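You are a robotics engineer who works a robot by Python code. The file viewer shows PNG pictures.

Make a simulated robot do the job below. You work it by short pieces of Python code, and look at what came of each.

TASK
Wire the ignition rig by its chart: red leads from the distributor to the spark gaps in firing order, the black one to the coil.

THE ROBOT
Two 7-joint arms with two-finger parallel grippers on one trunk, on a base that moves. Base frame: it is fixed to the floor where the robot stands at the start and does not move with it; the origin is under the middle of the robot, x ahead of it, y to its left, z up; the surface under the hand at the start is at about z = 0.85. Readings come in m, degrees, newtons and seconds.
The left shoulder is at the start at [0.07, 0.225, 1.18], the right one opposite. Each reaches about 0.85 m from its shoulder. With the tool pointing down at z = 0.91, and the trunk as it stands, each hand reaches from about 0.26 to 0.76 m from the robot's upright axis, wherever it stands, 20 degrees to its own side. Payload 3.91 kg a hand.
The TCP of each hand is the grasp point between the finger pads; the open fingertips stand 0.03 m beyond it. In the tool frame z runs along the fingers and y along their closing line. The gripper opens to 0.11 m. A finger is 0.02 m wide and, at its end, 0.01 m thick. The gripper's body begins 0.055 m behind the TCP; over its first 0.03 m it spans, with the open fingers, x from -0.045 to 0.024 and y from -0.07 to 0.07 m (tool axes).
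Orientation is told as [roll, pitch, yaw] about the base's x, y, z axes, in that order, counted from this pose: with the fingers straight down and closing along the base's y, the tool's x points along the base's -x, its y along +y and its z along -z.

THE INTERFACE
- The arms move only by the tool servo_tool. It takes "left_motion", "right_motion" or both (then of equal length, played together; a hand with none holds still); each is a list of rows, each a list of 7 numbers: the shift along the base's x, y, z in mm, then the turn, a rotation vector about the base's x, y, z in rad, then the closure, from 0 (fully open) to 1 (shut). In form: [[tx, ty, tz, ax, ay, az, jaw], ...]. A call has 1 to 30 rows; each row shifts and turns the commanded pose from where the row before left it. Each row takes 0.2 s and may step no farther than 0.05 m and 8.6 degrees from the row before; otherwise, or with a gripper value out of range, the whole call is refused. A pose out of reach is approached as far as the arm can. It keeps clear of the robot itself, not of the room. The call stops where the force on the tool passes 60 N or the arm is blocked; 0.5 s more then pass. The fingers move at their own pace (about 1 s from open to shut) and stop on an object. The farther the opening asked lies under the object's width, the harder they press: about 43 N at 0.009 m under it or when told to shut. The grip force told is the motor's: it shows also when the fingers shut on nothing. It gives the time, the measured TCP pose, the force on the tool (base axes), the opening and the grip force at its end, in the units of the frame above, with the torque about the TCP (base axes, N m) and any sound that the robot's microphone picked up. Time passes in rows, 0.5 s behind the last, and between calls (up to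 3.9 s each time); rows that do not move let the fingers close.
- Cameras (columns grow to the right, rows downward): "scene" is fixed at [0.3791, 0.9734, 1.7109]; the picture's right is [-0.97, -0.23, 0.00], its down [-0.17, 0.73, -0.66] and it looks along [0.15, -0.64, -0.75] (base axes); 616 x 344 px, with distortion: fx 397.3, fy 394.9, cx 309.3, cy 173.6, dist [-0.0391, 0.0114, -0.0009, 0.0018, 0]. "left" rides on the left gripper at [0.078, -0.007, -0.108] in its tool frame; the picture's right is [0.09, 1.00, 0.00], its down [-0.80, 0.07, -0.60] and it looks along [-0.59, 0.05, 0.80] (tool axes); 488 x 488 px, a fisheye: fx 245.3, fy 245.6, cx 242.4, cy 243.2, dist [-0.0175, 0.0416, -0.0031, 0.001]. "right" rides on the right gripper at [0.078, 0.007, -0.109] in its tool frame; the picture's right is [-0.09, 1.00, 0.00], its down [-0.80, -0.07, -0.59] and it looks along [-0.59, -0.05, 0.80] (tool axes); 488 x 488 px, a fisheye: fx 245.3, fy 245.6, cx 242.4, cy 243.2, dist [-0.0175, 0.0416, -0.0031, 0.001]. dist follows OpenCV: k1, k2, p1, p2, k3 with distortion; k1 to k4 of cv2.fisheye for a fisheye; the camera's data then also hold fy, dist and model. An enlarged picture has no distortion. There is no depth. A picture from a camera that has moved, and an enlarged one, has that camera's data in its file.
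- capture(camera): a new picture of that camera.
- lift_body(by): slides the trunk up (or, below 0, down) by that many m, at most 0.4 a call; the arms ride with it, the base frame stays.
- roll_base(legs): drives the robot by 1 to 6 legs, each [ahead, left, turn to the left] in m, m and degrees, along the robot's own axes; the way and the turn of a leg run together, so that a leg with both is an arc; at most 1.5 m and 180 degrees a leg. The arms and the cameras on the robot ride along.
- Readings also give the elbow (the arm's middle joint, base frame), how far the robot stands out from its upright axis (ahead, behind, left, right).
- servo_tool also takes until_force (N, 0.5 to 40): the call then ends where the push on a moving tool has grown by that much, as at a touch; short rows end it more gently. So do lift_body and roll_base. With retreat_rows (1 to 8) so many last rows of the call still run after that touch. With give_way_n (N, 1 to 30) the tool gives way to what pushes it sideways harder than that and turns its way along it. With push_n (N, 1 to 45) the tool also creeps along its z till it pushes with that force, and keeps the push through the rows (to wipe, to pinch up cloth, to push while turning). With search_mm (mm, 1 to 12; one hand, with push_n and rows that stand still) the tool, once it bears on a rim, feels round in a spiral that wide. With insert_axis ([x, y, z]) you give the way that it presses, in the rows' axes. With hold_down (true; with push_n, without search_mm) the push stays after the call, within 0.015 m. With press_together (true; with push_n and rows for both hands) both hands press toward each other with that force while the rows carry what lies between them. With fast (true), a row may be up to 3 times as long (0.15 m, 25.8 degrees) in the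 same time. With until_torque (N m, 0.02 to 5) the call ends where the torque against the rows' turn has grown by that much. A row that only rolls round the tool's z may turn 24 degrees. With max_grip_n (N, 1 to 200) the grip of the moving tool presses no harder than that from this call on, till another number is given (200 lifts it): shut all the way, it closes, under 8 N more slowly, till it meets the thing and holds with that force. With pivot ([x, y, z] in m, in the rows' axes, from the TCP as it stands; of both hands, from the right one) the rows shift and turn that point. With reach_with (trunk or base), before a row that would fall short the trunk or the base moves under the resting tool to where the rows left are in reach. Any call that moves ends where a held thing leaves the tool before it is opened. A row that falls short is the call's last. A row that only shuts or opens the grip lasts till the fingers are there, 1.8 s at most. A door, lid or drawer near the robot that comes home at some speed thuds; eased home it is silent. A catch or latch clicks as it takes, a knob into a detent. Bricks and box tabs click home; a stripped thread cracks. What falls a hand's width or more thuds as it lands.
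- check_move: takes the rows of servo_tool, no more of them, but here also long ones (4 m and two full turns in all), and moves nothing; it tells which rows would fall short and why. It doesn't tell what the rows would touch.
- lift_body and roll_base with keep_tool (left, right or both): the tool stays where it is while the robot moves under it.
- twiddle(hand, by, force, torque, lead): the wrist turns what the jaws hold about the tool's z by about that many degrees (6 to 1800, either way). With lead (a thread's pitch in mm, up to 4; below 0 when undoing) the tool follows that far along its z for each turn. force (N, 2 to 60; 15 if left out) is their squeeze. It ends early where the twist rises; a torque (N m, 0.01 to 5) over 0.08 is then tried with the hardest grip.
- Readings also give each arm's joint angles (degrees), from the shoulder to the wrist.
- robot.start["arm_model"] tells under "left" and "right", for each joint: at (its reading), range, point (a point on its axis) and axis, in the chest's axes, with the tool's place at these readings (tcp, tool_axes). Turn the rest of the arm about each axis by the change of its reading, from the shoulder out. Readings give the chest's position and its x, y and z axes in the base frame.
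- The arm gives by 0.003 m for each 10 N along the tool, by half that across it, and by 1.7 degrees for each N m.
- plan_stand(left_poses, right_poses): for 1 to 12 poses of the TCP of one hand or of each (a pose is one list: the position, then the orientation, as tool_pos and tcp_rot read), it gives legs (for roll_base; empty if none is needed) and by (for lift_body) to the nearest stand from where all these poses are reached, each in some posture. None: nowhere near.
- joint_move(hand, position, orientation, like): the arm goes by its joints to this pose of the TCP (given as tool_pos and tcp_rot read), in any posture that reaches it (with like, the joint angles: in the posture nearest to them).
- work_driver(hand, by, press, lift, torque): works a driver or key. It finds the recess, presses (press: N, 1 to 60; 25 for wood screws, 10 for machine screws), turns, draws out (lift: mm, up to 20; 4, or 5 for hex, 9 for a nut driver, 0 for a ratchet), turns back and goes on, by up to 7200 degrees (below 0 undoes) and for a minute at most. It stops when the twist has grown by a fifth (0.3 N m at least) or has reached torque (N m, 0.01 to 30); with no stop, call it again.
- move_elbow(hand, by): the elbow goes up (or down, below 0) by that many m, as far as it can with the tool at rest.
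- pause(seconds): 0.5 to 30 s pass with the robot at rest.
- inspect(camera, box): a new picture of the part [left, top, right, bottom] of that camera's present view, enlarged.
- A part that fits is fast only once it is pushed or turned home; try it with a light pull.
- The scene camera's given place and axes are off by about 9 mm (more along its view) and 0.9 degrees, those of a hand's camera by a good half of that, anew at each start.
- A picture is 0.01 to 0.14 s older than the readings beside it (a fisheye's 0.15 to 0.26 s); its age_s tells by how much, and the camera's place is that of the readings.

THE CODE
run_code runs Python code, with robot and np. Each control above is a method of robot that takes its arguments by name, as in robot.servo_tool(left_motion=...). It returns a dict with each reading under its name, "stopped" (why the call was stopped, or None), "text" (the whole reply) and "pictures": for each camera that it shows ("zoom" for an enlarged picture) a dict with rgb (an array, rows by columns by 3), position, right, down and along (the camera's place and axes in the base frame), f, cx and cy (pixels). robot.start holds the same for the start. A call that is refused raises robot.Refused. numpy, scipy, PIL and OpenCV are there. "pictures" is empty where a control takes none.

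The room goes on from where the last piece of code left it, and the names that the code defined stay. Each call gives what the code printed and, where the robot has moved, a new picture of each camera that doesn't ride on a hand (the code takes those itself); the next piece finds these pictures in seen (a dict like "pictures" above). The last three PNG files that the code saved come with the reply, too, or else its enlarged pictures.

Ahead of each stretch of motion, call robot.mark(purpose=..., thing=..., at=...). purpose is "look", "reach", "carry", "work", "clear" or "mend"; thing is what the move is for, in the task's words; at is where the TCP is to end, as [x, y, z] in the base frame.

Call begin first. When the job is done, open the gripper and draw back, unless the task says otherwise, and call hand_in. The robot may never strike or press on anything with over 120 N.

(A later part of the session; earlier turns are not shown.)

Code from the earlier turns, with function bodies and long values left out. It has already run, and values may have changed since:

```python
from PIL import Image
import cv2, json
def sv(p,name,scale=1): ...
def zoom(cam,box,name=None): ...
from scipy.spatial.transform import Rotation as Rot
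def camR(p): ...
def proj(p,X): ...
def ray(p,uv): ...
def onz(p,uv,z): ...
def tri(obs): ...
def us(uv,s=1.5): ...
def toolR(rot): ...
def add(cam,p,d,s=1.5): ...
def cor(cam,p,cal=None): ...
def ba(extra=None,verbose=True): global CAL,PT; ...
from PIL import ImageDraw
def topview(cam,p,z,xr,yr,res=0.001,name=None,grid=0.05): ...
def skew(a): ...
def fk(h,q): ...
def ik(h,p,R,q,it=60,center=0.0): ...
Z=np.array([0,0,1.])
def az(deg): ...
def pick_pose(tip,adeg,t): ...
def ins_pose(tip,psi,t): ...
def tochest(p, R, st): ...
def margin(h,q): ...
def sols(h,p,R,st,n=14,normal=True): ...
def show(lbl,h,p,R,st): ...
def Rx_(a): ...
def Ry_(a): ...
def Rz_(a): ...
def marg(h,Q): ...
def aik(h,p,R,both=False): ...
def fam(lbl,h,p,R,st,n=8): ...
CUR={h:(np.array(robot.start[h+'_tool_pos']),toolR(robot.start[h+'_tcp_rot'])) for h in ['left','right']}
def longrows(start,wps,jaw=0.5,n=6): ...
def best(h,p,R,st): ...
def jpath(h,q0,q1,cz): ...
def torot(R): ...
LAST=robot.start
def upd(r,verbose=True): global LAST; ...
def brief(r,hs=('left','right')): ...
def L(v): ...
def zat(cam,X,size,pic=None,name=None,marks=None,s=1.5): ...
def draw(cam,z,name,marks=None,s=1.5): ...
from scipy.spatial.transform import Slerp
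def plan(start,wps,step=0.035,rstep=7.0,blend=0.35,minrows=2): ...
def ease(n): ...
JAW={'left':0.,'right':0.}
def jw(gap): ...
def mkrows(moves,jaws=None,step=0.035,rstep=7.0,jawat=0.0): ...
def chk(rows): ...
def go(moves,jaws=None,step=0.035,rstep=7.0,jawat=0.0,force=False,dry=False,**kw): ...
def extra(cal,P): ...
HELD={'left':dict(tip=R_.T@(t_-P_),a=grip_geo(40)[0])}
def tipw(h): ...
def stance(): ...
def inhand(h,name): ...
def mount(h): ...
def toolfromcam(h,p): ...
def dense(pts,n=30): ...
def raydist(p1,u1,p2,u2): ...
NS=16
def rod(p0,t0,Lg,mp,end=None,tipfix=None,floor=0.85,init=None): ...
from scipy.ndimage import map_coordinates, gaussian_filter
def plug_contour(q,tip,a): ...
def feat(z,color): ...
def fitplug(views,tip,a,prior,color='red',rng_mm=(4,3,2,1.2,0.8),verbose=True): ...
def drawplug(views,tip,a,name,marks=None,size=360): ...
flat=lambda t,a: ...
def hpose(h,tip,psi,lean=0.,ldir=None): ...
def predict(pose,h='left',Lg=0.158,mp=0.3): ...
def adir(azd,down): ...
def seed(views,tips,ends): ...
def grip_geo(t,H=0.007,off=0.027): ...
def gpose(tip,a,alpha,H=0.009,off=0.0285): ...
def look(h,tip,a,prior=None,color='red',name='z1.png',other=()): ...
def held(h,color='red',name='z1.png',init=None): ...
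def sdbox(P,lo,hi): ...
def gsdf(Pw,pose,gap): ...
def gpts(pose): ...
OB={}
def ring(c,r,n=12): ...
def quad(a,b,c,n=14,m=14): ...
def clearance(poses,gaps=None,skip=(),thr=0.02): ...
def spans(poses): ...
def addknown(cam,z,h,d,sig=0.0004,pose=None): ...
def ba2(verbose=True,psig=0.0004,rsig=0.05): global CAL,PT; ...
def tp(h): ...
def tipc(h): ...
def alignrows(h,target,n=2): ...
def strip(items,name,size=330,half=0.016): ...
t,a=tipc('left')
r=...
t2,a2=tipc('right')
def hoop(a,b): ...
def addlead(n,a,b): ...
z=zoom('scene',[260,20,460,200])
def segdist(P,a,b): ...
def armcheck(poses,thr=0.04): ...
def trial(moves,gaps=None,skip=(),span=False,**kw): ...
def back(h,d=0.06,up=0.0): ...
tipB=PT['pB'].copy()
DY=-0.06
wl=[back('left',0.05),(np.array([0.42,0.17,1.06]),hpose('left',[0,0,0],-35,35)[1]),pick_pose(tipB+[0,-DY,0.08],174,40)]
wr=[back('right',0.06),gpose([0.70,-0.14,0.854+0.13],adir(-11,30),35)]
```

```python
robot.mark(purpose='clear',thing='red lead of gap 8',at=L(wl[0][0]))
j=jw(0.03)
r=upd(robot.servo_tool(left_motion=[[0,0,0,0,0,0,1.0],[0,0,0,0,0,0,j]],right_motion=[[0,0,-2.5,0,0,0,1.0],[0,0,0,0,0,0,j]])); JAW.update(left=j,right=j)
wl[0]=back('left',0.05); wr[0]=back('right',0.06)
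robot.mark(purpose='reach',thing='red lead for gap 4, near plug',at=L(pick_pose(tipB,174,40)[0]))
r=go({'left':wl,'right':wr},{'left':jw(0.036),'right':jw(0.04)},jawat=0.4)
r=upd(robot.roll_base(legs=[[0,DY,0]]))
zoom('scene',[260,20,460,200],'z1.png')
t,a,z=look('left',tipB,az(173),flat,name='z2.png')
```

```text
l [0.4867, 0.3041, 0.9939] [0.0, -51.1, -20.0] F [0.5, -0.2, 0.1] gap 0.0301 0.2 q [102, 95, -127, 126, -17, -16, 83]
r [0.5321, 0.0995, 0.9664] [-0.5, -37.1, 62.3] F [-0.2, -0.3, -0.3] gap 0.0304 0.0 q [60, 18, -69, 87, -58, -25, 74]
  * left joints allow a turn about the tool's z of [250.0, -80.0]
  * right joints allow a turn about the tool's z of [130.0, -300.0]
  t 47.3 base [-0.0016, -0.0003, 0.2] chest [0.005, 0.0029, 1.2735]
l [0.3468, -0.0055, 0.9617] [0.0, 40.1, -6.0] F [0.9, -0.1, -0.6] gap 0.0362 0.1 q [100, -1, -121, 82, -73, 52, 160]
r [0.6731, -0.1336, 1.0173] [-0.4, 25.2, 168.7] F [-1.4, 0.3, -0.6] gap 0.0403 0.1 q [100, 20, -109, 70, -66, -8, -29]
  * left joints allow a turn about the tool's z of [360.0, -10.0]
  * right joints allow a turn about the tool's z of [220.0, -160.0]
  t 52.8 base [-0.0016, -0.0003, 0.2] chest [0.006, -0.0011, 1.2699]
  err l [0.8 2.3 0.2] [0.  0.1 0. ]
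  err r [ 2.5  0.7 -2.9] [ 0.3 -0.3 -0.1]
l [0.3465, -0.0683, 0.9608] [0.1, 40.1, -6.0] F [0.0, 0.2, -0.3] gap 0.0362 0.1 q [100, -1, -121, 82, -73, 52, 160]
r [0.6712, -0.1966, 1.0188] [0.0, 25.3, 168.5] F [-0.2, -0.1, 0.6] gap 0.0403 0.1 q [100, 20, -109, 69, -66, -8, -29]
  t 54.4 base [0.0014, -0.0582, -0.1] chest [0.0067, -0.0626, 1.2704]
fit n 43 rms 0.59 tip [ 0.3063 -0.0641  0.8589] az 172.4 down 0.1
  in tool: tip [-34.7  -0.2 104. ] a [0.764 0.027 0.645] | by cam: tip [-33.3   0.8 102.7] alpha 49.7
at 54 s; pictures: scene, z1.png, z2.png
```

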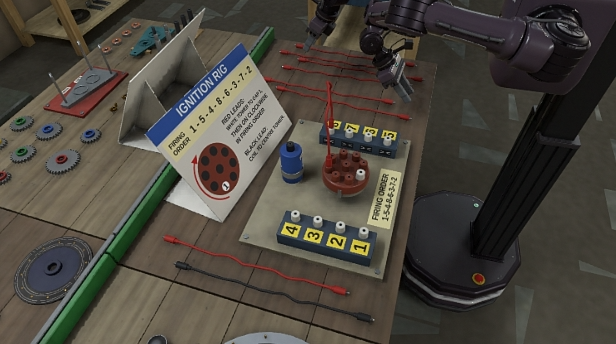

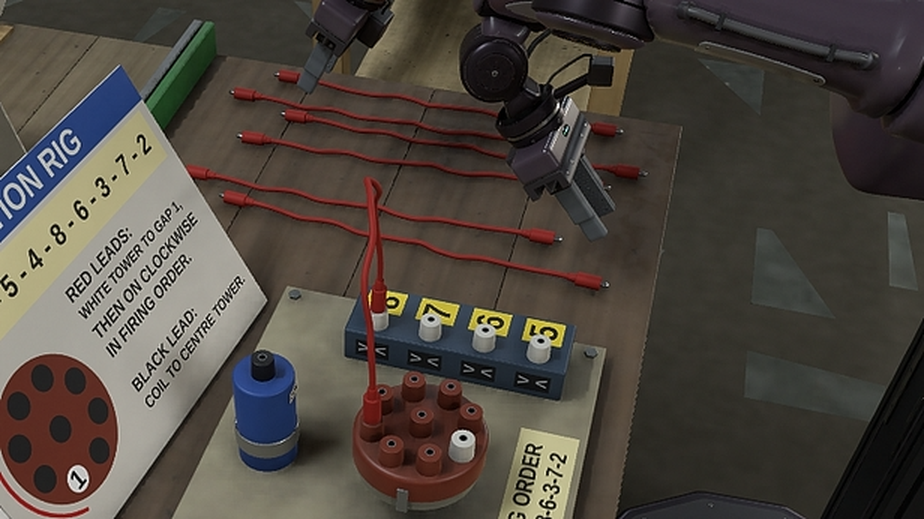

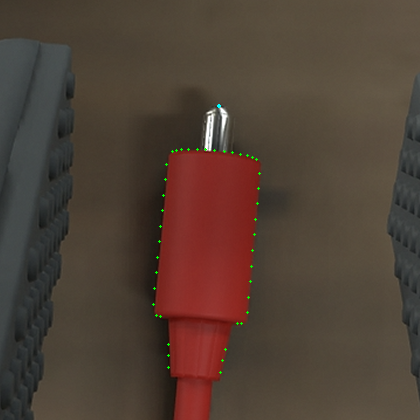

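```python
def sync(*hs):
    for h in hs or ('left','right'): CUR[h]=tp(h)
NEAR=np.array([0.0182,0.0002,0.0423])
def azof(a): return np.degrees(np.arctan2(a[1],a[0]))
def npose(t,a,tilt=40,tt=None):
    R=pick_pose(t,azof(a),tilt)[1]; return np.array(t)-R@(NEAR if tt is None else tt),R
sync('left'); p,R=npose(t,a)
r=go({'left':[(p,R)]},step=0.022)
t,a,z=look('left',t,a,flat)
```

```text
l [0.3446, -0.0675, 0.881] [-0.1, 39.8, -7.8] F [0.3, 0.3, 0.2] gap 0.0362 0.0 q [90, -6, -127, 73, -69, 48, 156]
  * left joints allow a turn about the tool's z of [350.0, -20.0]
  t 56.1 base [0.0014, -0.058, -0.1] chest [0.0061, -0.0616, 1.2711]
  err l [-2.4  2.2  1.3] [-0.1 -0.2 -0.1]
fit n 43 rms 0.7 tip [ 0.3059 -0.0635  0.8596] az 172.5 down 0.2
  in tool: tip [16.1 -1.2 41.3] a [ 0.766 -0.004  0.643] | by cam: tip [17.2  0.6 41.7] alpha 49.8
at 56 s; pictures: scene, z1.png
```

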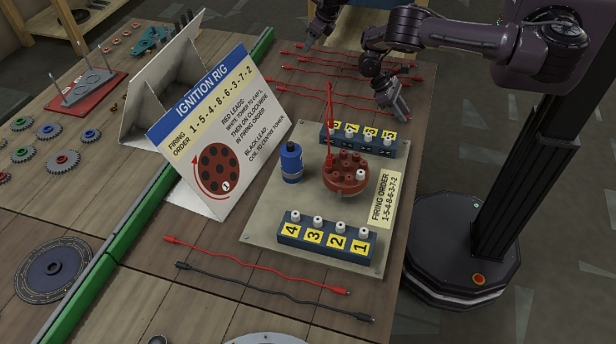

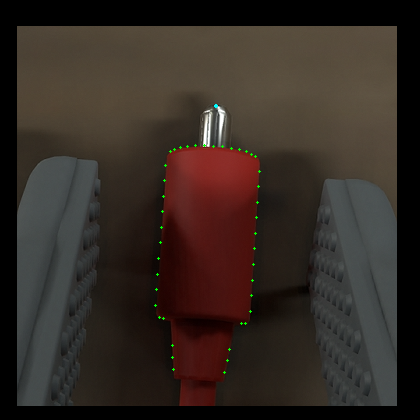

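```python
def grab(h,t,a,z,want,color='red',free=True):
    P,R=toolfromcam(h,z)
    if free: t,a=fitplug([cor(h,z)],t,a,lambda t,a:[0.],color,rng_mm=(1.2,0.8))
    tt=R.T@(t-P); at=R.T@a; e=(tt-want); ax=(e@at)*at; ax[1]=e[1]
    d=R@ax*1000; print('  before: tip',np.round(tt*1000,1),'trim',np.round(d,1))
    rows=[[float(d[0]),float(d[1]),float(d[2]),0,0,0,JAW[h]]] if np.linalg.norm(d)>0.8 else []
    r=upd(robot.servo_tool(**{h+'_motion':rows+[[0,0,0,0,0,0,1.0]]}),False); brief(r,[h]); JAW[h]=1.0
    at[1]=0; at/=np.linalg.norm(at); t0=tt-(ax if rows else 0); t0[1]=0.0002
    HELD[h]=held(h,color,init=dict(tip=t0,a=at)); return r
def held(h,color='red',name='z1.png',init=None,sn=0.0003,sa=0.01):
    pic=robot.capture(camera=h)['pictures'][h]; P,R=toolfromcam(h,pic); g=init or HELD[h]
    tip=P+R@g['tip']; a=R@g['a']
    z=zat(h,tip-a*0.018,100,pic); v=[cor(h,z)]
    n=np.cross(R[:,1],a)
    t,a2=fitplug(v,tip,a,lambda t,aa:[((t-tip)@n)/sn,(aa@R[:,1])/0.01,(aa@n)/sa],color,verbose=False); drawplug(v,t,a2,name,size=360)
    o=dict(tip=R.T@(t-P),a=R.T@a2); print(h,'held: tip',np.round(o['tip']*1000,1),'alpha %.1f side %.1f'%(np.degrees(np.arctan2(o['a'][0],o['a'][2])),np.degrees(o['a'][1])))
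    return o
grab('left',t,a,z,NEAR)
sync(); p0,R0_=CUR['left']; by=stance()[1]
wl=[(p0+[0.008,0,0.04],R0_),hpose('left',[0.352,by+0.005,0.95],-33,16,-10)]; predict(wl[-1])
ps=trial({'left':wl})
```

```text
fit n 43 rms 0.65 tip [ 0.3061 -0.0635  0.86  ] az 172.3 down 0.5
  before: tip [17.3  0.7 41.3] trim [1.4 0.3 0. ]
l [0.3465, -0.0665, 0.8818] [0.0, 39.8, -7.7] F [0.1, 0.0, -0.4] gap 0.014 43.4 q [90, -6, -127, 72, -69, 49, 156]
  * left joints allow a turn about the tool's z of [350.0, -20.0]
  t 57.0 base [0.0014, -0.058, -0.1] chest [0.0061, -0.0614, 1.2711]
left held: tip [18.4  0.2 42.6] alpha 50.3 side 0.1
   -> free tip [ 0.711 -0.116  0.852] down 39 top 1.045
  every row is in reach
  clear(n=15): l-table 0 @0; b-hands 93 @2
  arms: b-arms 67@2 {'l': [97, 36, -111, 139, -52, -39, 151]}
at 57 s; pictures: scene, z1.png
```

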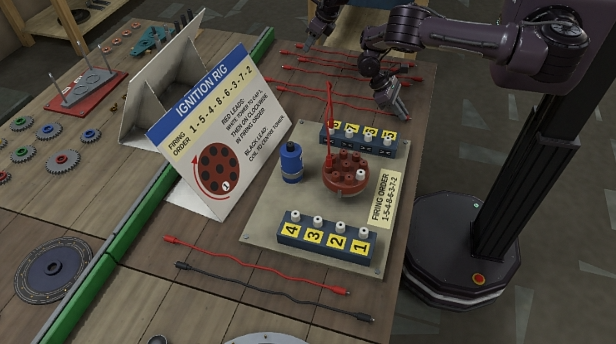

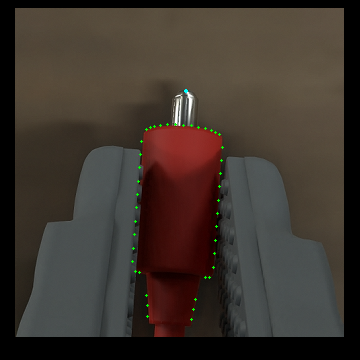

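```python
wr=[gpose([0.70,-0.125,0.854+0.10],adir(-8,32),35)]
ps=trial({'left':wl,'right':wr})
robot.mark(purpose='carry',thing='red lead for gap 4',at=L(wl[-1][0]))
r=go({'left':wl,'right':wr})
def findplug(h,guess,color='red'):
    z=zat(h,guess,150); sv(z,'z2.png',1.5); zs=zat('scene',guess,110,name='z3.png'); return z,zs
d2,d1=findplug('right',np.array([0.71,-0.115,0.865]))
```

```text
every row is in reach
  clear(n=15): l-table 0 @0; b-hands 91 @2
  arms: b-arms 63@2 {'l': [97, 36, -111, 139, -52, -39, 151], 'r': [94, 7, -106, 55, -67, -7, -33]}
l [0.3445, -0.0426, 0.9954] [-7.8, -35.3, -27.5] F [-1.0, -0.4, -1.1] gap 0.0139 43.1 q [107, 31, -119, 141, -47, -38, 158]
r [0.6701, -0.1209, 0.9918] [0.2, 23.0, 171.8] F [0.0, 0.5, 0.0] gap 0.0403 0.0 q [96, 8, -109, 59, -66, -6, -29]
  * left joints allow a turn about the tool's z of [350.0, -20.0]
  * right joints allow a turn about the tool's z of [360.0, -170.0]
  t 60.8 base [0.0014, -0.0579, -0.1] chest [0.0053, -0.0604, 1.2709]
  err l [-1.7  1.2  0.3] [-0.1  0.1  0.2]
  err r [-1.5  0.1  0.5] [-0.2  0.  -0.3]
at 61 s; pictures: scene, z2.png, z3.png
```

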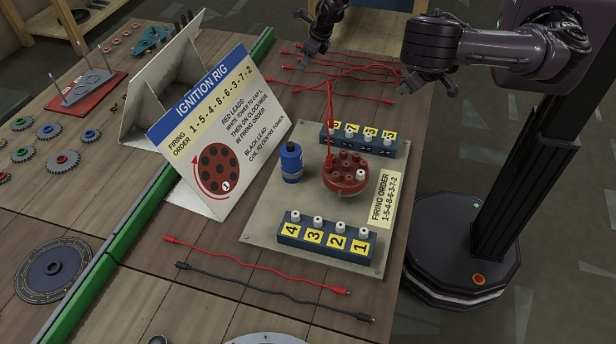

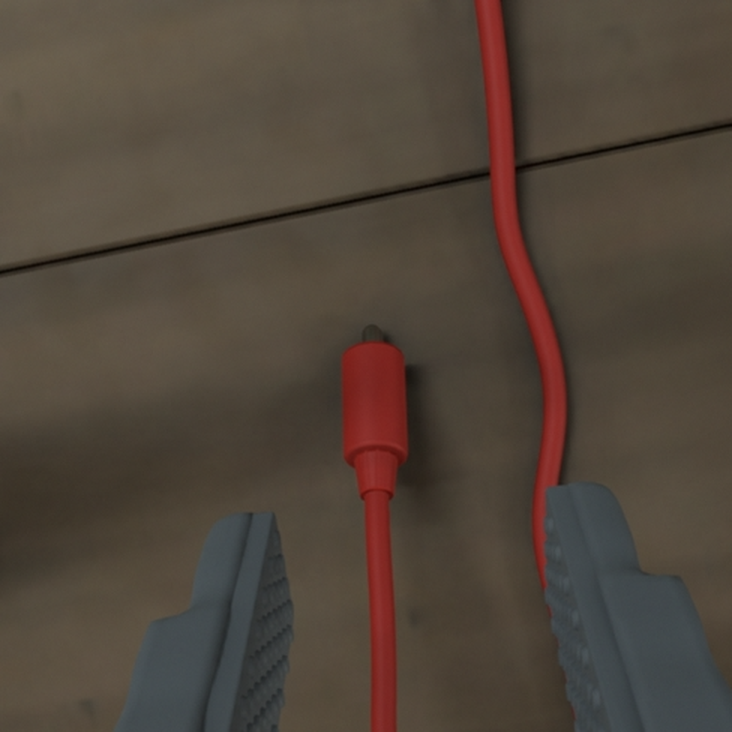

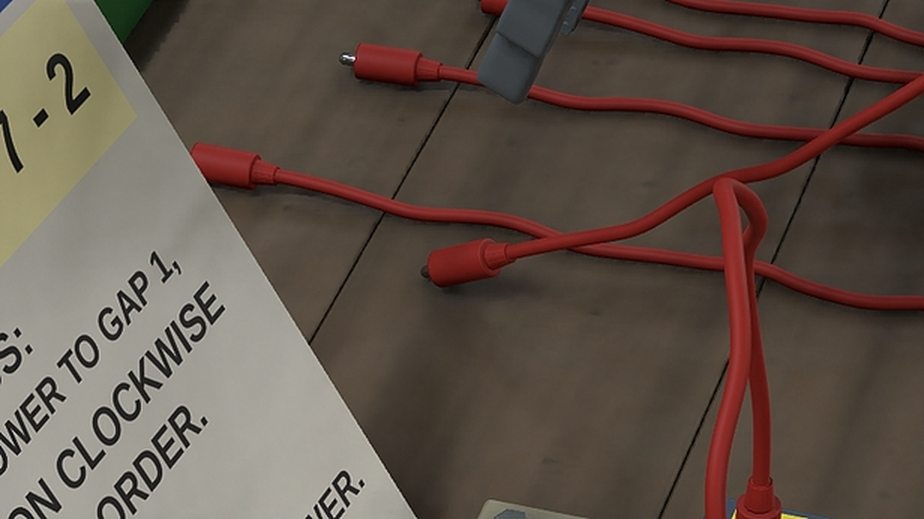

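```python
FAR=grip_geo(55,0.009,0.0292)[1]+[0,0.0003,0]; print(FAR)
def fpose(t,a,alpha=35):
    R=gpose(t,a,alpha)[1]; return np.array(t)-R@(grip_geo(90-alpha,0.009,0.0292)[1]+[0,0.0003,0]),R
v=[cor('scene',d1),cor('right',d2)]
t,a=seed(v,[(422,272),(373,327)],[(510,252),(377,494)])
t,a=fitplug(v,t,a,lambda t,a:[0.])
sync(); p,R=fpose(t,a); wr=[(p-R[:,2]*0.045,R),(p,R)]
ps=trial({'right':wr},gaps=dict(right=0.036))
robot.mark(purpose='reach',thing='red lead for gap 4, far plug',at=L(p))
r=go({'right':wr},{'right':jw(0.036)},step=0.025)
t,a,z=look('right',t,a)
```

```text
[0.01224192 0.0003     0.04607373]
fit n 84 rms 0.54 tip [ 0.7299 -0.1191  0.8535] az -10.1 down 28.2
  every row is in reach
  clear(n=6): r-table 7 @5; b-hands 193 @3
  arms: b-arms 152@5 {'r': [81, -4, -112, 34, -54, -9, -38]}
r [0.6988, -0.1137, 0.8891] [0.1, 26.5, 170.4] F [0.3, -0.2, -0.1] gap 0.0366 0.0 q [83, -2, -114, 40, -54, -8, -34]
  * right joints allow a turn about the tool's z of [340.0, -160.0]
  t 62.5 base [0.0014, -0.0579, -0.1] chest [0.0063, -0.0585, 1.271]
  err r [-0.  -0.5  0. ] [-0.   0.3  0.4]
fit n 43 rms 0.5 tip [ 0.7287 -0.1196  0.8534] az -10.5 down 28.9
  in tool: tip [11.3  0.8 45.6] a [0.568 0.012 0.823] | by cam: tip [12.   0.2 44.9] alpha 34.7
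at 62 s; pictures: scene, z1.png
```

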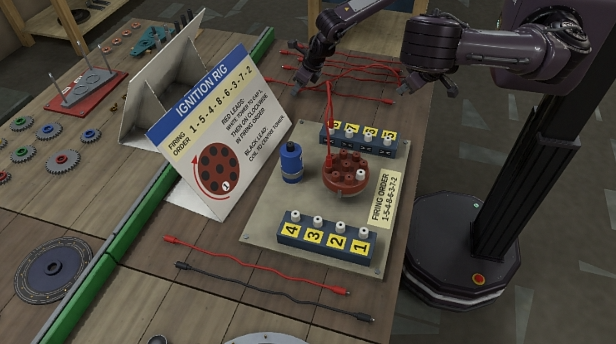

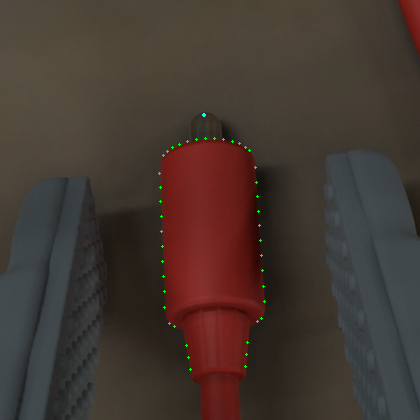

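```python
grab('right',t,a,z,FAR)
sync(); pr,Rr=CUR['right']; by=stance()[1]
wl=[hpose('left',[0.42,by+0.06,0.99],-45,10,-20),hpose('left',[0.425,by+0.22,1.01],-68)]
wr=[(pr+[-0.05,0.0,0.07],Rr),hpose('right',[0.54,by-0.04,0.99],75),hpose('right',[0.445,by+0.055,1.015],15)]
ps=trial({'left':wl,'right':wr},span=True)
def rollcheck(poses,dx,dy,n=14,**kw):
    clearance({h:[(poses[h][0]+np.array([dx,dy,0])*u,poses[h][1]) for u in np.linspace(0,1,n)] for h in poses},**kw)
rollcheck({'left':wl[-1],'right':wr[-1]},0,0.30)
def cablecheck(poses,every=2,Lg=0.158):
    n=len(next(iter(poses.values()))); res={}; T=None
    for i in list(range(0,n,every))+[n-1]:
        e={}
        for h in('left','right'):
            P,R=poses[h][i] if h in poses else CUR[h]; a=R@HELD[h]['a']; e[h]=(P+R@HELD[h]['tip']-a*0.047,a,(P,R))
        if T is None:
            d=e['right'][0]-e['left'][0]; d/=np.linalg.norm(d); th=np.linspace(0.6,np.pi-0.6,NS+1); T=np.outer(np.cos(th),Z)+np.outer(np.sin(th),d)
        C,T=rod(e['left'][0],-e['left'][1],Lg,0.0,end=(e['right'][0],e['right'][1]),init=T); C=dense(C[:-1],3)
        for k,(Pw,r) in OB.items():
            if k[:4] in('hoop','char','coil','plug'):
                d=np.linalg.norm(C[:,None]-Pw[None],axis=2).min()-r-0.003
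                if d<res.get(k,(9,))[0]: res[k]=(d,i)
        for h in e:
            g=gsdf(C,e[h][2],0.016); d=min(g[k].min() for k in('body','motor','wrist','cam'))-0.003
            if d<res.get(h,(9,))[0]: res[h]=(d,i)
    print('  cable:','; '.join('%s %d@%d'%(k,v[0]*1000,v[1]) for k,v in res.items() if v[0]<0.025))
cablecheck(ps)
```

```text
fit n 43 rms 0.5 tip [ 0.7287 -0.1196  0.8533] az -10.5 down 29.1
  before: tip [11.9  0.2 45. ] trim [-0.9  0.2  0.5]
r [0.6985, -0.1149, 0.8892] [0.1, 26.5, 170.4] F [-0.6, 0.0, -0.4] gap 0.0146 43.0 q [83, -1, -114, 40, -54, -8, -34]
  * right joints allow a turn about the tool's z of [350.0, -160.0]
  t 63.5 base [0.0014, -0.0579, -0.1] chest [0.0063, -0.0586, 1.271]
right held: tip [12.4  0.3 45.7] alpha 34.8 side 0.0
  right hand would fall short: row 29 (row 29: joint 5, 7 at its end (1 is at the shoulder); short by 0.006 m and 2.0 degrees; another posture of the arm reaches the last pose; with reach_with the robot looks for a place from which the rows are in reach)
  clear(n=30): r-table 7 @0; b-hands 112 @29
  arms: b-arms 152@0 {'l': [89, 94, -99, 123, -41, 26, 59], 'r': [94, 13, -90, 114, -84, -30, 172]}
  span [0.35 0.31 0.26 0.24 0.22 0.21 0.2  0.19 0.2  0.2  0.21 0.19 0.18 0.17
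 0.17]
  clear(n=14): b-hands 112 @4
  cable: right -13@6
at 64 s; pictures: scene, z1.png
```

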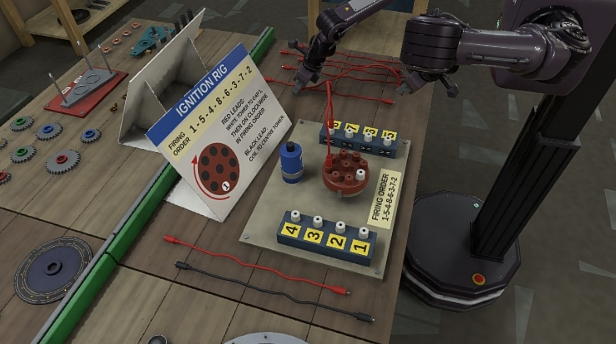

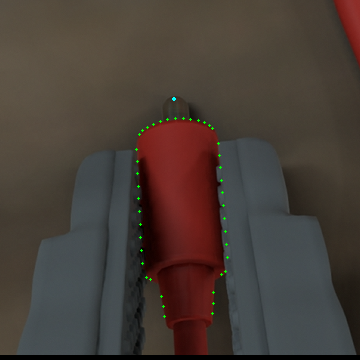

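```python
def mid(Ra,Rb,u): return Slerp([0,1],Rot.from_matrix([Ra,Rb]))([u]).as_matrix()[0]
def attip(h,tip,R): return np.array(tip)-R@HELD[h]['tip'],R
tr=pr+Rr@HELD['right']['tip']
for psi in [30,25]:
  for k in [0,1]:
    fin=hpose('right',[0.45,by+0.055,1.012],psi)
    wl=[hpose('left',[0.39,by+0.06,0.975],-42,10,-20),hpose('left',[0.425,by+0.22,1.01],-68)]
    if k==0: wr=[attip('right',tr+[-0.035,0,0.05],mid(Rr,fin[1],0.12)),attip('right',[0.58,by-0.03,0.975],hpose('right',[0,0,0],90)[1]),fin]
    else: wr=[attip('right',tr+[-0.02,0,0.05],mid(Rr,fin[1],0.06)),attip('right',[0.60,by-0.03,0.975],mid(Rr,fin[1],0.55)),fin]
    print(psi,k); ps=trial({'left':wl,'right':wr},span=True); cablecheck(ps)
rollcheck({'left':wl[-1],'right':wr[-1]},0,0.30)
```

```text
30 0
  every row is in reach
  clear(n=26): r-table 7 @0; b-hands 122 @25
  arms: b-arms 152@0 {'l': [91, 94, -101, 123, -41, 26, 59], 'r': [82, 20, -80, 116, -83, -34, 150]}
  span [0.35 0.32 0.29 0.27 0.26 0.24 0.24 0.24 0.23 0.21 0.19 0.17 0.17]
  cable: right -4@4
30 1
  every row is in reach
  clear(n=24): r-table 7 @0; b-hands 111 @19
  arms: b-arms 152@0 {'l': [93, 94, -102, 123, -41, 26, 59], 'r': [85, 20, -83, 116, -81, -33, 151]}
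  span [0.35 0.32 0.29 0.27 0.25 0.23 0.22 0.2  0.19 0.17 0.17 0.17]
  cable: right -5@6
25 0
  every row is in reach
  clear(n=26): r-table 7 @0; b-hands 118 @25
  arms: b-arms 152@0 {'l': [91, 94, -101, 123, -41, 26, 59], 'r': [88, 17, -85, 115, -83, -33, 160]}
  span [0.35 0.32 0.29 0.27 0.25 0.24 0.24 0.23 0.22 0.2  0.18 0.17 0.17]
  cable: right -4@4
25 1
  every row is in reach
  clear(n=25): r-table 7 @0; b-hands 106 @20
  arms: b-arms 152@0 {'l': [92, 94, -101, 123, -41, 26, 59], 'r': [88, 17, -85, 115, -83, -33, 160]}
  span [0.35 0.32 0.29 0.27 0.25 0.23 0.22 0.21 0.19 0.18 0.17 0.17 0.17]
  cable: right -5@6
  clear(n=14): b-hands 118 @12
at 64 s; pictures: scene
```

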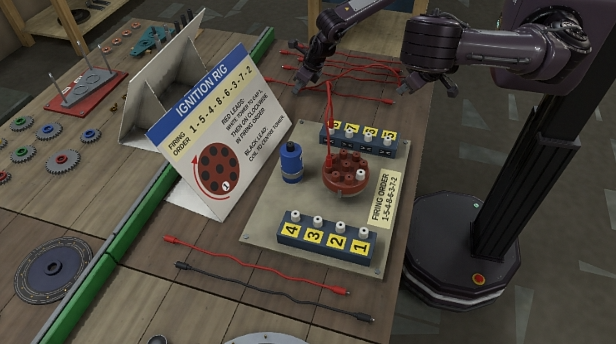

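```python
fin=hpose('right',[0.45,by+0.055,1.012],30)
wr=[attip('right',tr+[-0.02,0,0.05],mid(Rr,fin[1],0.06)),attip('right',[0.60,by-0.03,0.975],mid(Rr,fin[1],0.55)),fin]
robot.mark(purpose='carry',thing='red lead to tower 4 and gap 4',at=L(hpose('right',PT['T4'],30)[0]))
r=go({'left':wl,'right':wr})
z=zoom('scene',[260,20,460,200],'z1.png')
sync(); rollcheck(CUR,0,0.28)
```

```text
l [0.4127, 0.1833, 1.0496] [-0.5, -50.7, -67.5] F [-0.5, -0.1, -0.7] gap 0.0139 43.2 q [111, 97, -118, 125, -45, 25, 58]
r [0.4351, -0.0124, 1.0587] [0.0, -34.3, 29.9] F [-0.6, 0.6, -0.7] gap 0.0139 42.3 q [96, 20, -92, 119, -74, -27, 156]
  * left joints allow a turn about the tool's z of [230.0, -110.0]
  * right joints allow a turn about the tool's z of [20.0, -350.0]
  t 68.7 base [0.0014, -0.058, -0.1] chest [0.0046, -0.0569, 1.2686]
  err l [-4.2  1.7 -1.7] [-0.5  0.1  0.1]
  err r [-1.3 -1.3  2.1] [-0.2  0.4 -0.1]
  clear(n=14): b-hands 124 @7
at 69 s; pictures: scene, z1.png
```

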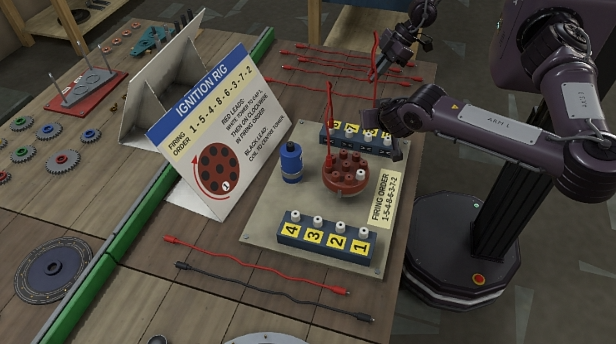

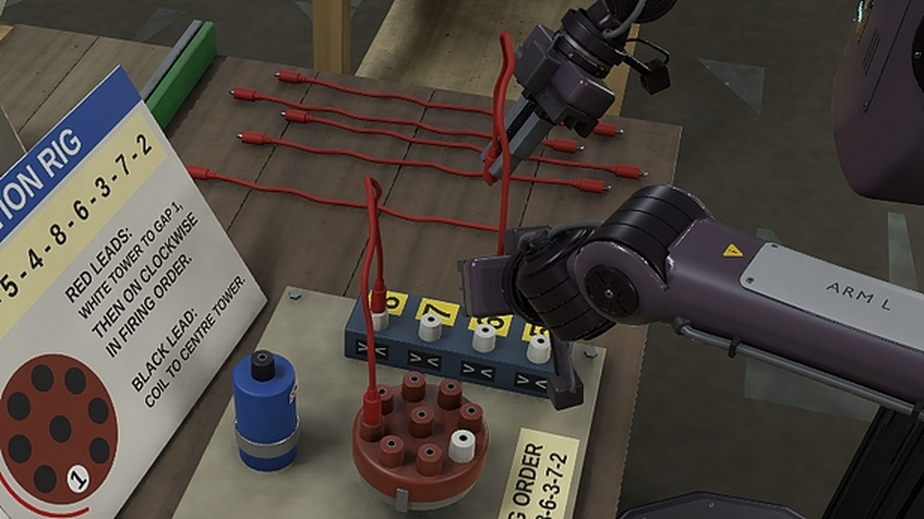

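```python
r=upd(robot.roll_base(legs=[[0,0.28,0]]))
for h in('left','right'): HELD[h]=held(h,name='z%d.png'%(1+(h=='right')),sa=0.02)
sync()
wl=[hpose('left',PT['G4']+[-0.03,0.005,0.05],-72),hpose('left',PT['G4']+[0,0,0.006],-75)]
wr=[hpose('right',PT['T4']+[-0.012,0.0,0.035],30),hpose('right',PT['T4']+[0,0,0.006],30)]
ps=trial({'left':wl,'right':wr},span=True,step=0.02); cablecheck(ps)
```

```text
l [0.4143, 0.4702, 1.0482] [-0.5, -50.6, -67.7] F [-0.6, 0.0, -0.9] gap 0.0139 43.1 q [111, 97, -118, 125, -45, 25, 58]
r [0.4372, 0.274, 1.0572] [0.0, -34.2, 29.7] F [0.3, -0.2, 0.3] gap 0.0139 42.8 q [96, 20, -92, 119, -74, -27, 156]
  t 71.6 base [-0.0015, 0.2287, -0.3] chest [0.0046, 0.2308, 1.2688]
left held: tip [18.5  0.6 43. ] alpha 52.0 side 0.2
right held: tip [12.4 -0.2 45.7] alpha 35.8 side -0.7
  every row is in reach
  clear(n=11): r-plugT8 8 tip@10; r-relT8 10 tip@10; r-hoop8 10 finger@10; b-hands 94 @6
  arms: b-arms 203@7 {'l': [89, 63, -112, 86, -29, 39, 54], 'r': [90, 14, -96, 105, -64, -31, 145]}
  span [0.17 0.15 0.14 0.14 0.14 0.14]
  cable: right 7@6
at 72 s; pictures: scene, z1.png, z2.png
```

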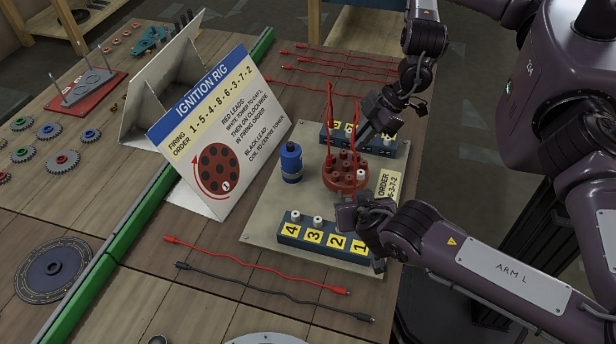

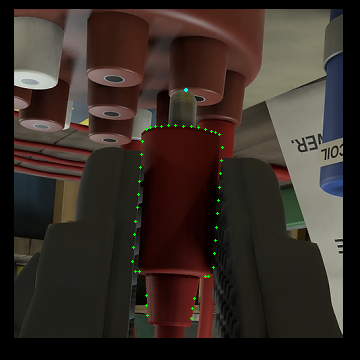

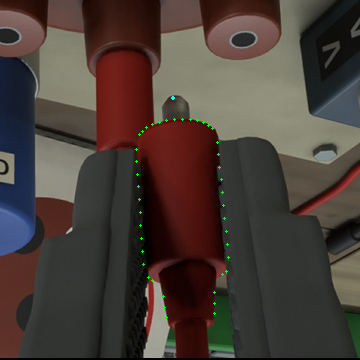

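```python
def mk(tip,al): return dict(tip=np.array(tip)/1000,a=np.array([np.sin(np.radians(al)),0,np.cos(np.radians(al))]))
HELD['left']=mk([18.4,0.2,42.6],50.3); HELD['right']=mk([12.4,0.3,45.7],34.8)
wl=[hpose('left',PT['G4']+[-0.03,0.005,0.05],-72),hpose('left',PT['G4']+[0,0,0.006],-75)]
wr=[hpose('right',PT['T4']+[-0.012,0.0,0.035],30),hpose('right',PT['T4']+[0,0,0.006],30)]
r=go({'left':wl,'right':wr},step=0.025)
def findhole(q,X,search=0.003):
    """centre of the socket's light ring near the predicted place, as a world point at the socket's height"""
    g=np.asarray(q['rgb']).astype(float).sum(-1); g=gaussian_filter(np.log(g+30),0.6)
    th=np.linspace(0,2*np.pi,48,endpoint=False); e=np.c_[np.cos(th),np.sin(th),0*th]
    c0=proj(q,X)[0]; rings={r:proj(q,X+e*r)-c0 for r in(0.0025,0.00345,0.0045)}
    k=q['f']/((X-q['position'])@q['along']); m=int(search*k)+1; best_=(-9,None)
    dx,dy=np.meshgrid(np.arange(-m,m+.1,0.5),np.arange(-m,m+.1,0.5)); C=c0+np.c_[dx.ravel(),dy.ravel()]
    val={r:map_coordinates(g,(C[:,None]+rings[r][None]).reshape(-1,2)[:,::-1].T,order=1,mode='nearest').reshape(len(C),-1) for r in rings}
    s=np.clip(val[0.00345]-val[0.0025],-0.3,0.7).mean(1)+np.clip(np.abs(val[0.00345]-val[0.0045]),0,0.3).mean(1)*0.7
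    i=np.argmax(s); return C[i],s[i]
def aim(h,n,others=(),name='z1.png',half=0.014,size=330):
    X=PT[n]; t,a=tipc(h); ims=[]; out=None
    for cam in (h,)+tuple(others):
        z=zat(cam,X+[0,0,0.004],70 if cam=='scene' else 60); q=cor(cam,z); uv,sc=findhole(q,X)
        d=ray(q,uv); o=np.array(q['position']); Xs=o+d*((X-o)@d)   # the socket as this camera sees it
        if cam==h:
            out=t-Xs; print('%s pin-%s (mm):'%(h,n),np.round(out*1000,1),'score %.2f'%sc,'shift of socket',np.round((Xs-X)*1000,1),'tilt',np.round(np.degrees(a[:2]),1))
        tt=Xs+out; im=Image.fromarray(np.asarray(z['rgb']).astype(np.uint8))
        # upright crop round the socket
        c=proj(q,Xs+[0,0,0.004])[0]; up=proj(q,Xs+[0,0,0.008])[0]-c; up/=np.linalg.norm(up); rt=np.array([-up[1],up[0]])
        k=q['f']/((X-o)@q['along'])*half; s=2*k/size; A=np.c_[rt*s,-up*s]; o0=c-A@np.array([size/2,size/2])
        im=Image.fromarray(cv2.warpAffine(np.asarray(im),np.c_[A,o0],(size,size),flags=cv2.INTER_CUBIC|cv2.WARP_INVERSE_MAP)); dr=ImageDraw.Draw(im); Ai=np.linalg.inv(A)
        for Y,col in((Xs,(0,255,0)),(tt,(0,255,255))):
            u=Ai@(proj(q,Y)[0]-o0); dr.ellipse([u[0]-1.5,u[1]-1.5,u[0]+1.5,u[1]+1.5],fill=col)
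        u0=Ai@(proj(q,Xs)[0]-o0); u1=Ai@(proj(q,Xs+[0,0,0.02])[0]-o0); dr.line([tuple(u0+(u1-u0)*0.6),tuple(u1)],fill=(255,255,0))
        side=np.cross(d,Z); side/=np.linalg.norm(side); dr.text((3,3),'%s  right=(%.2f,%.2f)  %.1f px/mm'%(cam,side[0],side[1],size/2/half/1000),fill=(255,255,0))
        ims.append(np.asarray(im))
    Image.fromarray(np.concatenate(ims,1)).save(name); return out,a
oR=aim('right','T4',('left','scene'),'z1.png'); oL=aim('left','G4',('right','scene'),'z2.png')
```

```text
l [0.5517, 0.4607, 0.9748] [-0.5, -50.5, -74.3] F [0.5, 0.8, 0.1] gap 0.0139 43.7 q [97, 64, -122, 90, -24, 37, 57]
r [0.4709, 0.3146, 1.0185] [0.0, -35.1, 30.1] F [-0.3, 1.0, 0.2] gap 0.0139 43.1 q [91, 13, -96, 106, -66, -31, 147]
  * left joints allow a turn about the tool's z of [240.0, -130.0]
  * right joints allow a turn about the tool's z of [30.0, -260.0]
  t 75.0 base [-0.0015, 0.2286, -0.3] chest [0.0061, 0.2301, 1.2709]
  err l [-0.1  1.1 -3.8] [-0.3  0.3  0.3]
  err r [0.7 0.8 1.7] [ 0.2 -0.3  0.1]
right pin-T4 (mm): [1.5 1.8 7.1] score 0.91 shift of socket [-0.1 -0.2 -0.2] tilt [0.2 0.2]
left pin-G4 (mm): [-1.4 -2.4  2.8] score 0.85 shift of socket [ 1.4  0.9 -1.2] tilt [-0.3 -0.2]
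at 75 s; pictures: scene, z1.png, z2.png
```

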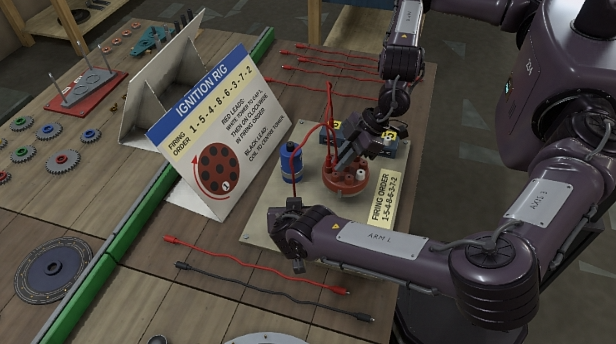

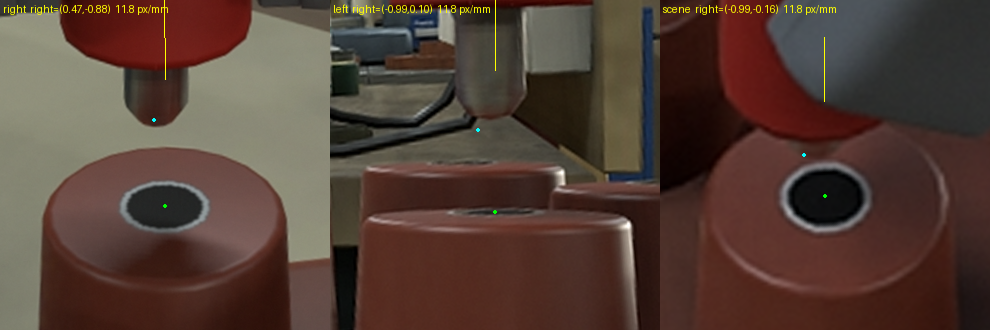

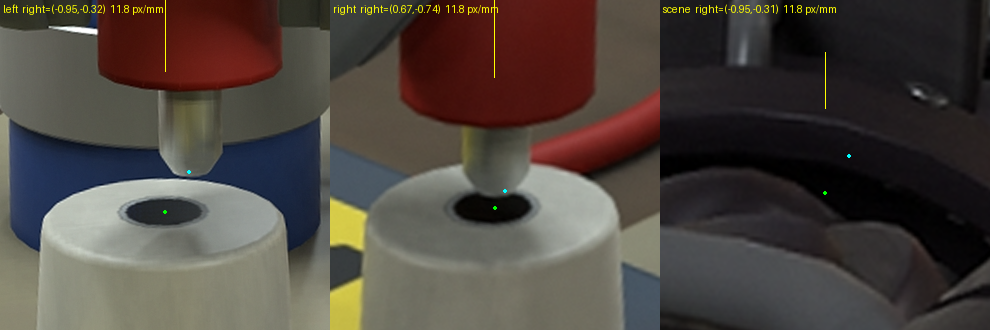

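```python
def solve2(*m,pxmm=11.8):
    A_=np.array([x[0] for x in m]); b=np.array([x[1]/pxmm for x in m]); d=np.linalg.lstsq(A_,b,rcond=None)[0]; print('offset',np.round(d,1)); return d
def press(h,d,height,other=None,F=16,over=5.5):
    first=max(0.5,height-1.5); rest=height-first+10.3+over; n=int(np.ceil(rest/2.0))
    rows=[[-d[0]*.7,-d[1]*.7,-first*.4,0,0,0,1.0],[-d[0]*.3,-d[1]*.3,-first*.6,0,0,0,1.0]]+[[0,0,-rest/n,0,0,0,1.0]]*n
    mv={h+'_motion':[[float(x) for x in r_] for r_ in rows]}
    if other:
        o,dd=other; mv[o+'_motion']=[[float(x) for x in dd]+[0,0,0,JAW[o]]]+[[0,0,0,0,0,0,JAW[o]]]*(len(rows)-1)
    z0=tipc(h)[0]; r=upd(robot.servo_tool(**mv,until_force=F),False); brief(r,[h])
    print('  moved',np.round((tipc(h)[0]-z0)*1000,1),'expected down %.1f'%(height+10.3)); return r
def pull(h,N=3.0):
    Fz=LAST[h+'_wrist_force'][2]; z0=tipc(h)[0]; un=max(0,Fz)/2.6
    rows=([[0,0,float(un*0.6),0,0,0,1.0],[0,0,float(un*0.4),0,0,0,1.0]] if un>1 else [])+[[0,0,0.8,0,0,0,1.0]]*9
    r=upd(robot.servo_tool(**{h+'_motion':rows},until_force=float(max(0,Fz)+N)),False); brief(r,[h]); print('  moved',np.round((tipc(h)[0]-z0)*1000,1)); return r
dR=solve2(((0.47,-0.88),156-165),((-0.99,0.10),490-495)); dL=solve2(((-0.95,-0.32),190-165),((0.67,-0.74),496-495))
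robot.mark(purpose='work',thing='red lead into tower 4',at=L(CUR['right'][0]-[0,0,0.018]))
r=press('right',dR,8.0,other=('left',[-dL[0],-dL[1],0.5]))
if 'snap' in str(r.get('heard')): pull('right')
strip([('right',PT['T4']+[0,0,.004],{}),('left',PT['T4']+[0,0,.004],{})],'z1.png')
oL=aim('left','G4',('right',),'z2.png')
```

```text
offset [0.5 1.2]
offset [-1.7 -1.6]
STOPPED: stopped in row 11 (right hand): the force on the tool changed by as much as was asked; the commanded pose now lies on the row's line, as far along as the tool got
r [0.4709, 0.314, 1.0] [0.2, -35.5, 29.8] F [0.0, 0.3, 1.4] gap 0.0139 42.7 q [90, 14, -98, 106, -63, -33, 146]
  * left joints allow a turn about the tool's z of [240.0, -130.0]
  * right joints allow a turn about the tool's z of [40.0, -240.0]
  * heard snap
  * stopped in row 11 (right hand) the force on the tool changed by as much as was asked; the commanded pose now lies on the row's line, as far along as the tool got
  t 78.4 base [-0.0015, 0.2286, -0.3] chest [0.0067, 0.2296, 1.2682]
  moved [ -0.7  -2.4 -17.8] expected down 18.3
STOPPED: stopped in row 5 (right hand): the force on the tool changed by as much as was asked; the commanded pose now lies on the row's line, as far along as the tool got
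r [0.4711, 0.3143, 1.0002] [-0.1, -35.0, 29.9] F [0.4, 1.9, 0.0] gap 0.0139 43.1 q [90, 13, -98, 106, -64, -33, 146]
  * right joints allow a turn about the tool's z of [40.0, -240.0]
  * stopped in row 5 (right hand) the force on the tool changed by as much as was asked; the commanded pose now lies on the row's line, as far along as the tool got
  t 79.8 base [-0.0015, 0.2286, -0.3] chest [0.0064, 0.2307, 1.2699]
  moved [0.1 0.9 0.9]
left pin-G4 (mm): [ 0.4 -0.3  5.7] score 0.80 shift of socket [ 0.8  0.3 -0.1] tilt [-0.2 -0.2]
at 80 s; pictures: scene, z1.png, z2.png
```

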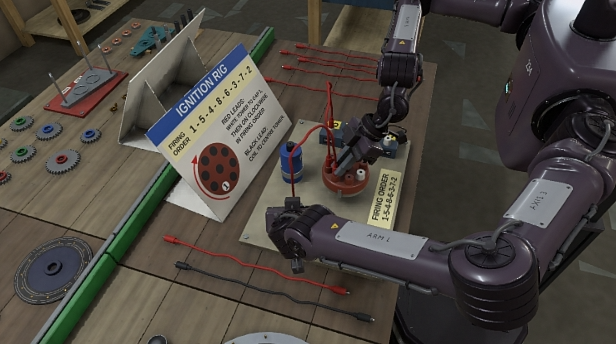

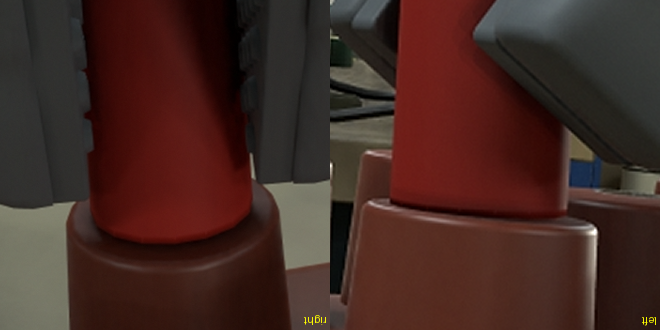

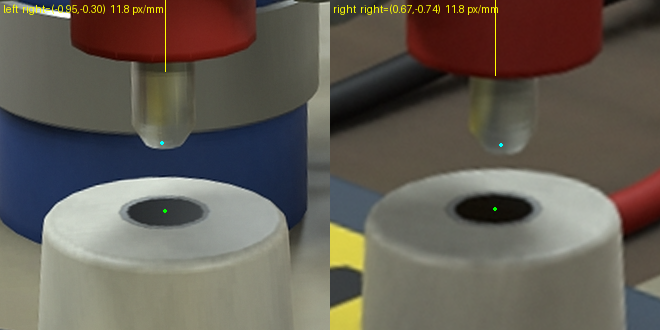

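```python
dL=solve2(((-0.95,-0.30),162-165),((0.67,-0.74),503-495))
robot.mark(purpose='work',thing='red lead into gap 4',at=L(CUR['left'][0]-[0,0,0.016]))
r=press('left',dL,5.4)
if 'snap' in str(r.get('heard')): pull('left')
strip([('left',PT['G4']+[0,0,.004],{}),('right',PT['G4']+[0,0,.004],{})],'z1.png')
addlead('4','T4','G4')
zoom('scene',[230,60,430,240],'z2.png');
```

```text
offset [ 0.4 -0.5]
l [0.5536, 0.4638, 0.9611] [-0.2, -51.2, -74.7] F [-2.5, 1.3, 12.4] gap 0.0139 42.9 q [94, 63, -121, 88, -22, 38, 56]
  * left joints allow a turn about the tool's z of [240.0, -130.0]
  * heard snap
  t 82.2 base [-0.0015, 0.2286, -0.3] chest [0.0054, 0.231, 1.2681]
  moved [ -0.    1.9 -14.4] expected down 15.7
l [0.555, 0.4627, 0.9658] [-0.6, -50.1, -74.3] F [-1.0, 1.1, -9.3] gap 0.0139 43.0 q [95, 63, -121, 89, -24, 37, 57]
  * left joints allow a turn about the tool's z of [240.0, -130.0]
  t 84.6 base [-0.0015, 0.2286, -0.3] chest [0.0087, 0.2317, 1.2702]
  moved [ 1.  -0.1  2.3]
at 85 s; pictures: scene, z1.png, z2.png
```

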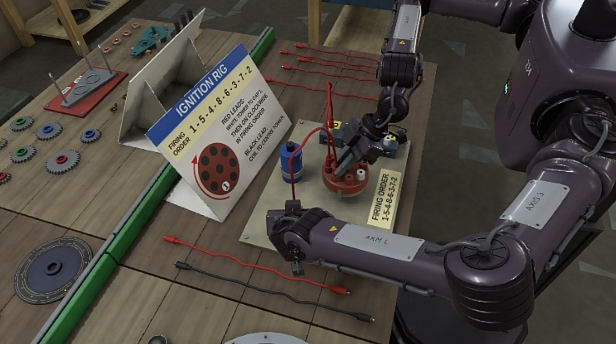

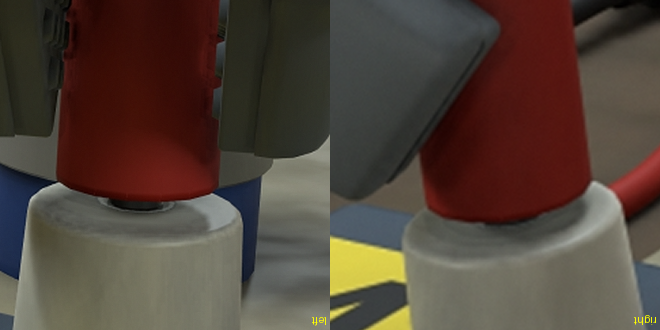

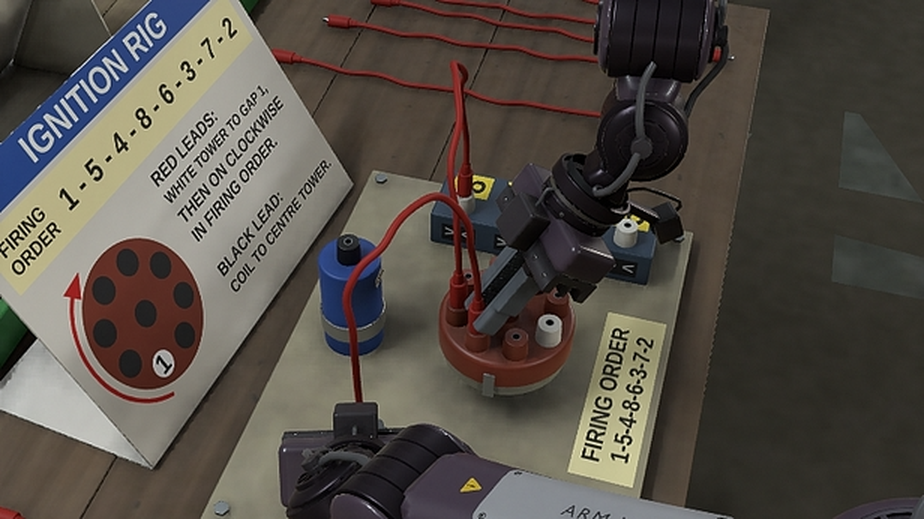

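```python
def press(h,d,height,other=None,F=15,over=11):
    first=max(0.5,height-1.5); rest=height-first+10.3+over; n=int(np.ceil(rest/2.0))
    rows=[[-d[0]*.7,-d[1]*.7,-first*.4,0,0,0,1.0],[-d[0]*.3,-d[1]*.3,-first*.6,0,0,0,1.0]]+[[0,0,-rest/n,0,0,0,1.0]]*n
    mv={h+'_motion':[[float(x) for x in r_] for r_ in rows]}
    if other:
        o,dd=other; mv[o+'_motion']=[[float(x) for x in dd]+[0,0,0,JAW[o]]]+[[0,0,0,0,0,0,JAW[o]]]*(len(rows)-1)
    z0=tipc(h)[0]; r=upd(robot.servo_tool(**mv,until_force=F),False); brief(r,[h])
    print('  moved',np.round((tipc(h)[0]-z0)*1000,1),'expected down %.1f'%(height+10.3)); return r
def pull(h,N=3.0):
    Fz=LAST[h+'_wrist_force'][2]; z0=tipc(h)[0]
    if Fz>3: upd(robot.servo_tool(**{h+'_motion':[[0,0,float(Fz/2.4),0,0,0,1.0]]}),False)
    r=upd(robot.servo_tool(**{h+'_motion':[[0,0,0.8,0,0,0,1.0]]*6},until_force=N),False); brief(r,[h]); print('  moved',np.round((tipc(h)[0]-z0)*1000,1)); return r
_b=brief
def brief(r,hs=('left','right')):
    if r.get('stopped'): print('STOPPED:',r['stopped'][:75])
    for h in hs:
        if h+'_tool_pos' in r: print(h[0],r[h+'_tool_pos'],r[h+'_tcp_rot'],'F',r[h+'_wrist_force'],'gap',r[h+'_finger_gap'],r[h+'_grip_force'],'q',np.round(r[h+'_joint angles']).astype(int).tolist())
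    std={'stopped','text','clock','pictures','trunk travel left (down, up)','robot x, y, heading','stands out','chest position','chest axes'}
    for k,v in r.items():
        if k not in std and 'joints allow' not in k and not k.startswith('stopped') and not any(k==h+s for h in('left','right') for s in('_tool_pos','_tcp_rot','_wrist_force','_torque','_finger_gap','_grip_force','_joint angles','_elbow')): print('  *',k,v)
robot.mark(purpose='mend',thing='red lead in gap 4',at=L(CUR['left'][0]-[0,0,0.003]))
z0=tipc('left')[0]
r=upd(robot.servo_tool(left_motion=[[0,0,-4.5,0,0,0,1.0]]),False); brief(r,['left'])
r=upd(robot.servo_tool(left_motion=[[0,0,-2.0,0,0,0,1.0]]*7,until_force=15),False); brief(r,['left']); print(np.round((tipc('left')[0]-z0)*1000,1))
robot.mark(purpose='work',thing='red lead in gap 4',at=L(CUR['left'][0]))
pull('left')
strip([('left',PT['G4']+[0,0,.004],{}),('right',PT['G4']+[0,0,.004],{})],'z1.png')
```

```text
l [0.5549, 0.463, 0.9657] [-0.4, -50.5, -74.4] F [-3.0, 2.6, 0.7] gap 0.0139 43.3 q [95, 63, -121, 89, -24, 37, 56]
STOPPED: stopped in row 7 (left hand): the force on the tool changed by as much as w
l [0.5542, 0.4624, 0.9614] [-0.5, -50.7, -74.3] F [-3.9, 2.3, -2.8] gap 0.0139 43.4 q [94, 63, -120, 88, -23, 38, 56]
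[-1.4 -1.  -2.8]
STOPPED: stopped in row 3 (left hand): the force on the tool changed by as much as w
l [0.5544, 0.4623, 0.9615] [-0.9, -50.5, -74.3] F [-2.8, 1.2, -2.9] gap 0.0139 43.0 q [94, 62, -120, 88, -24, 38, 56]
  moved [-0.8  0.6 -0. ]
at 88 s; pictures: scene, z1.png
```

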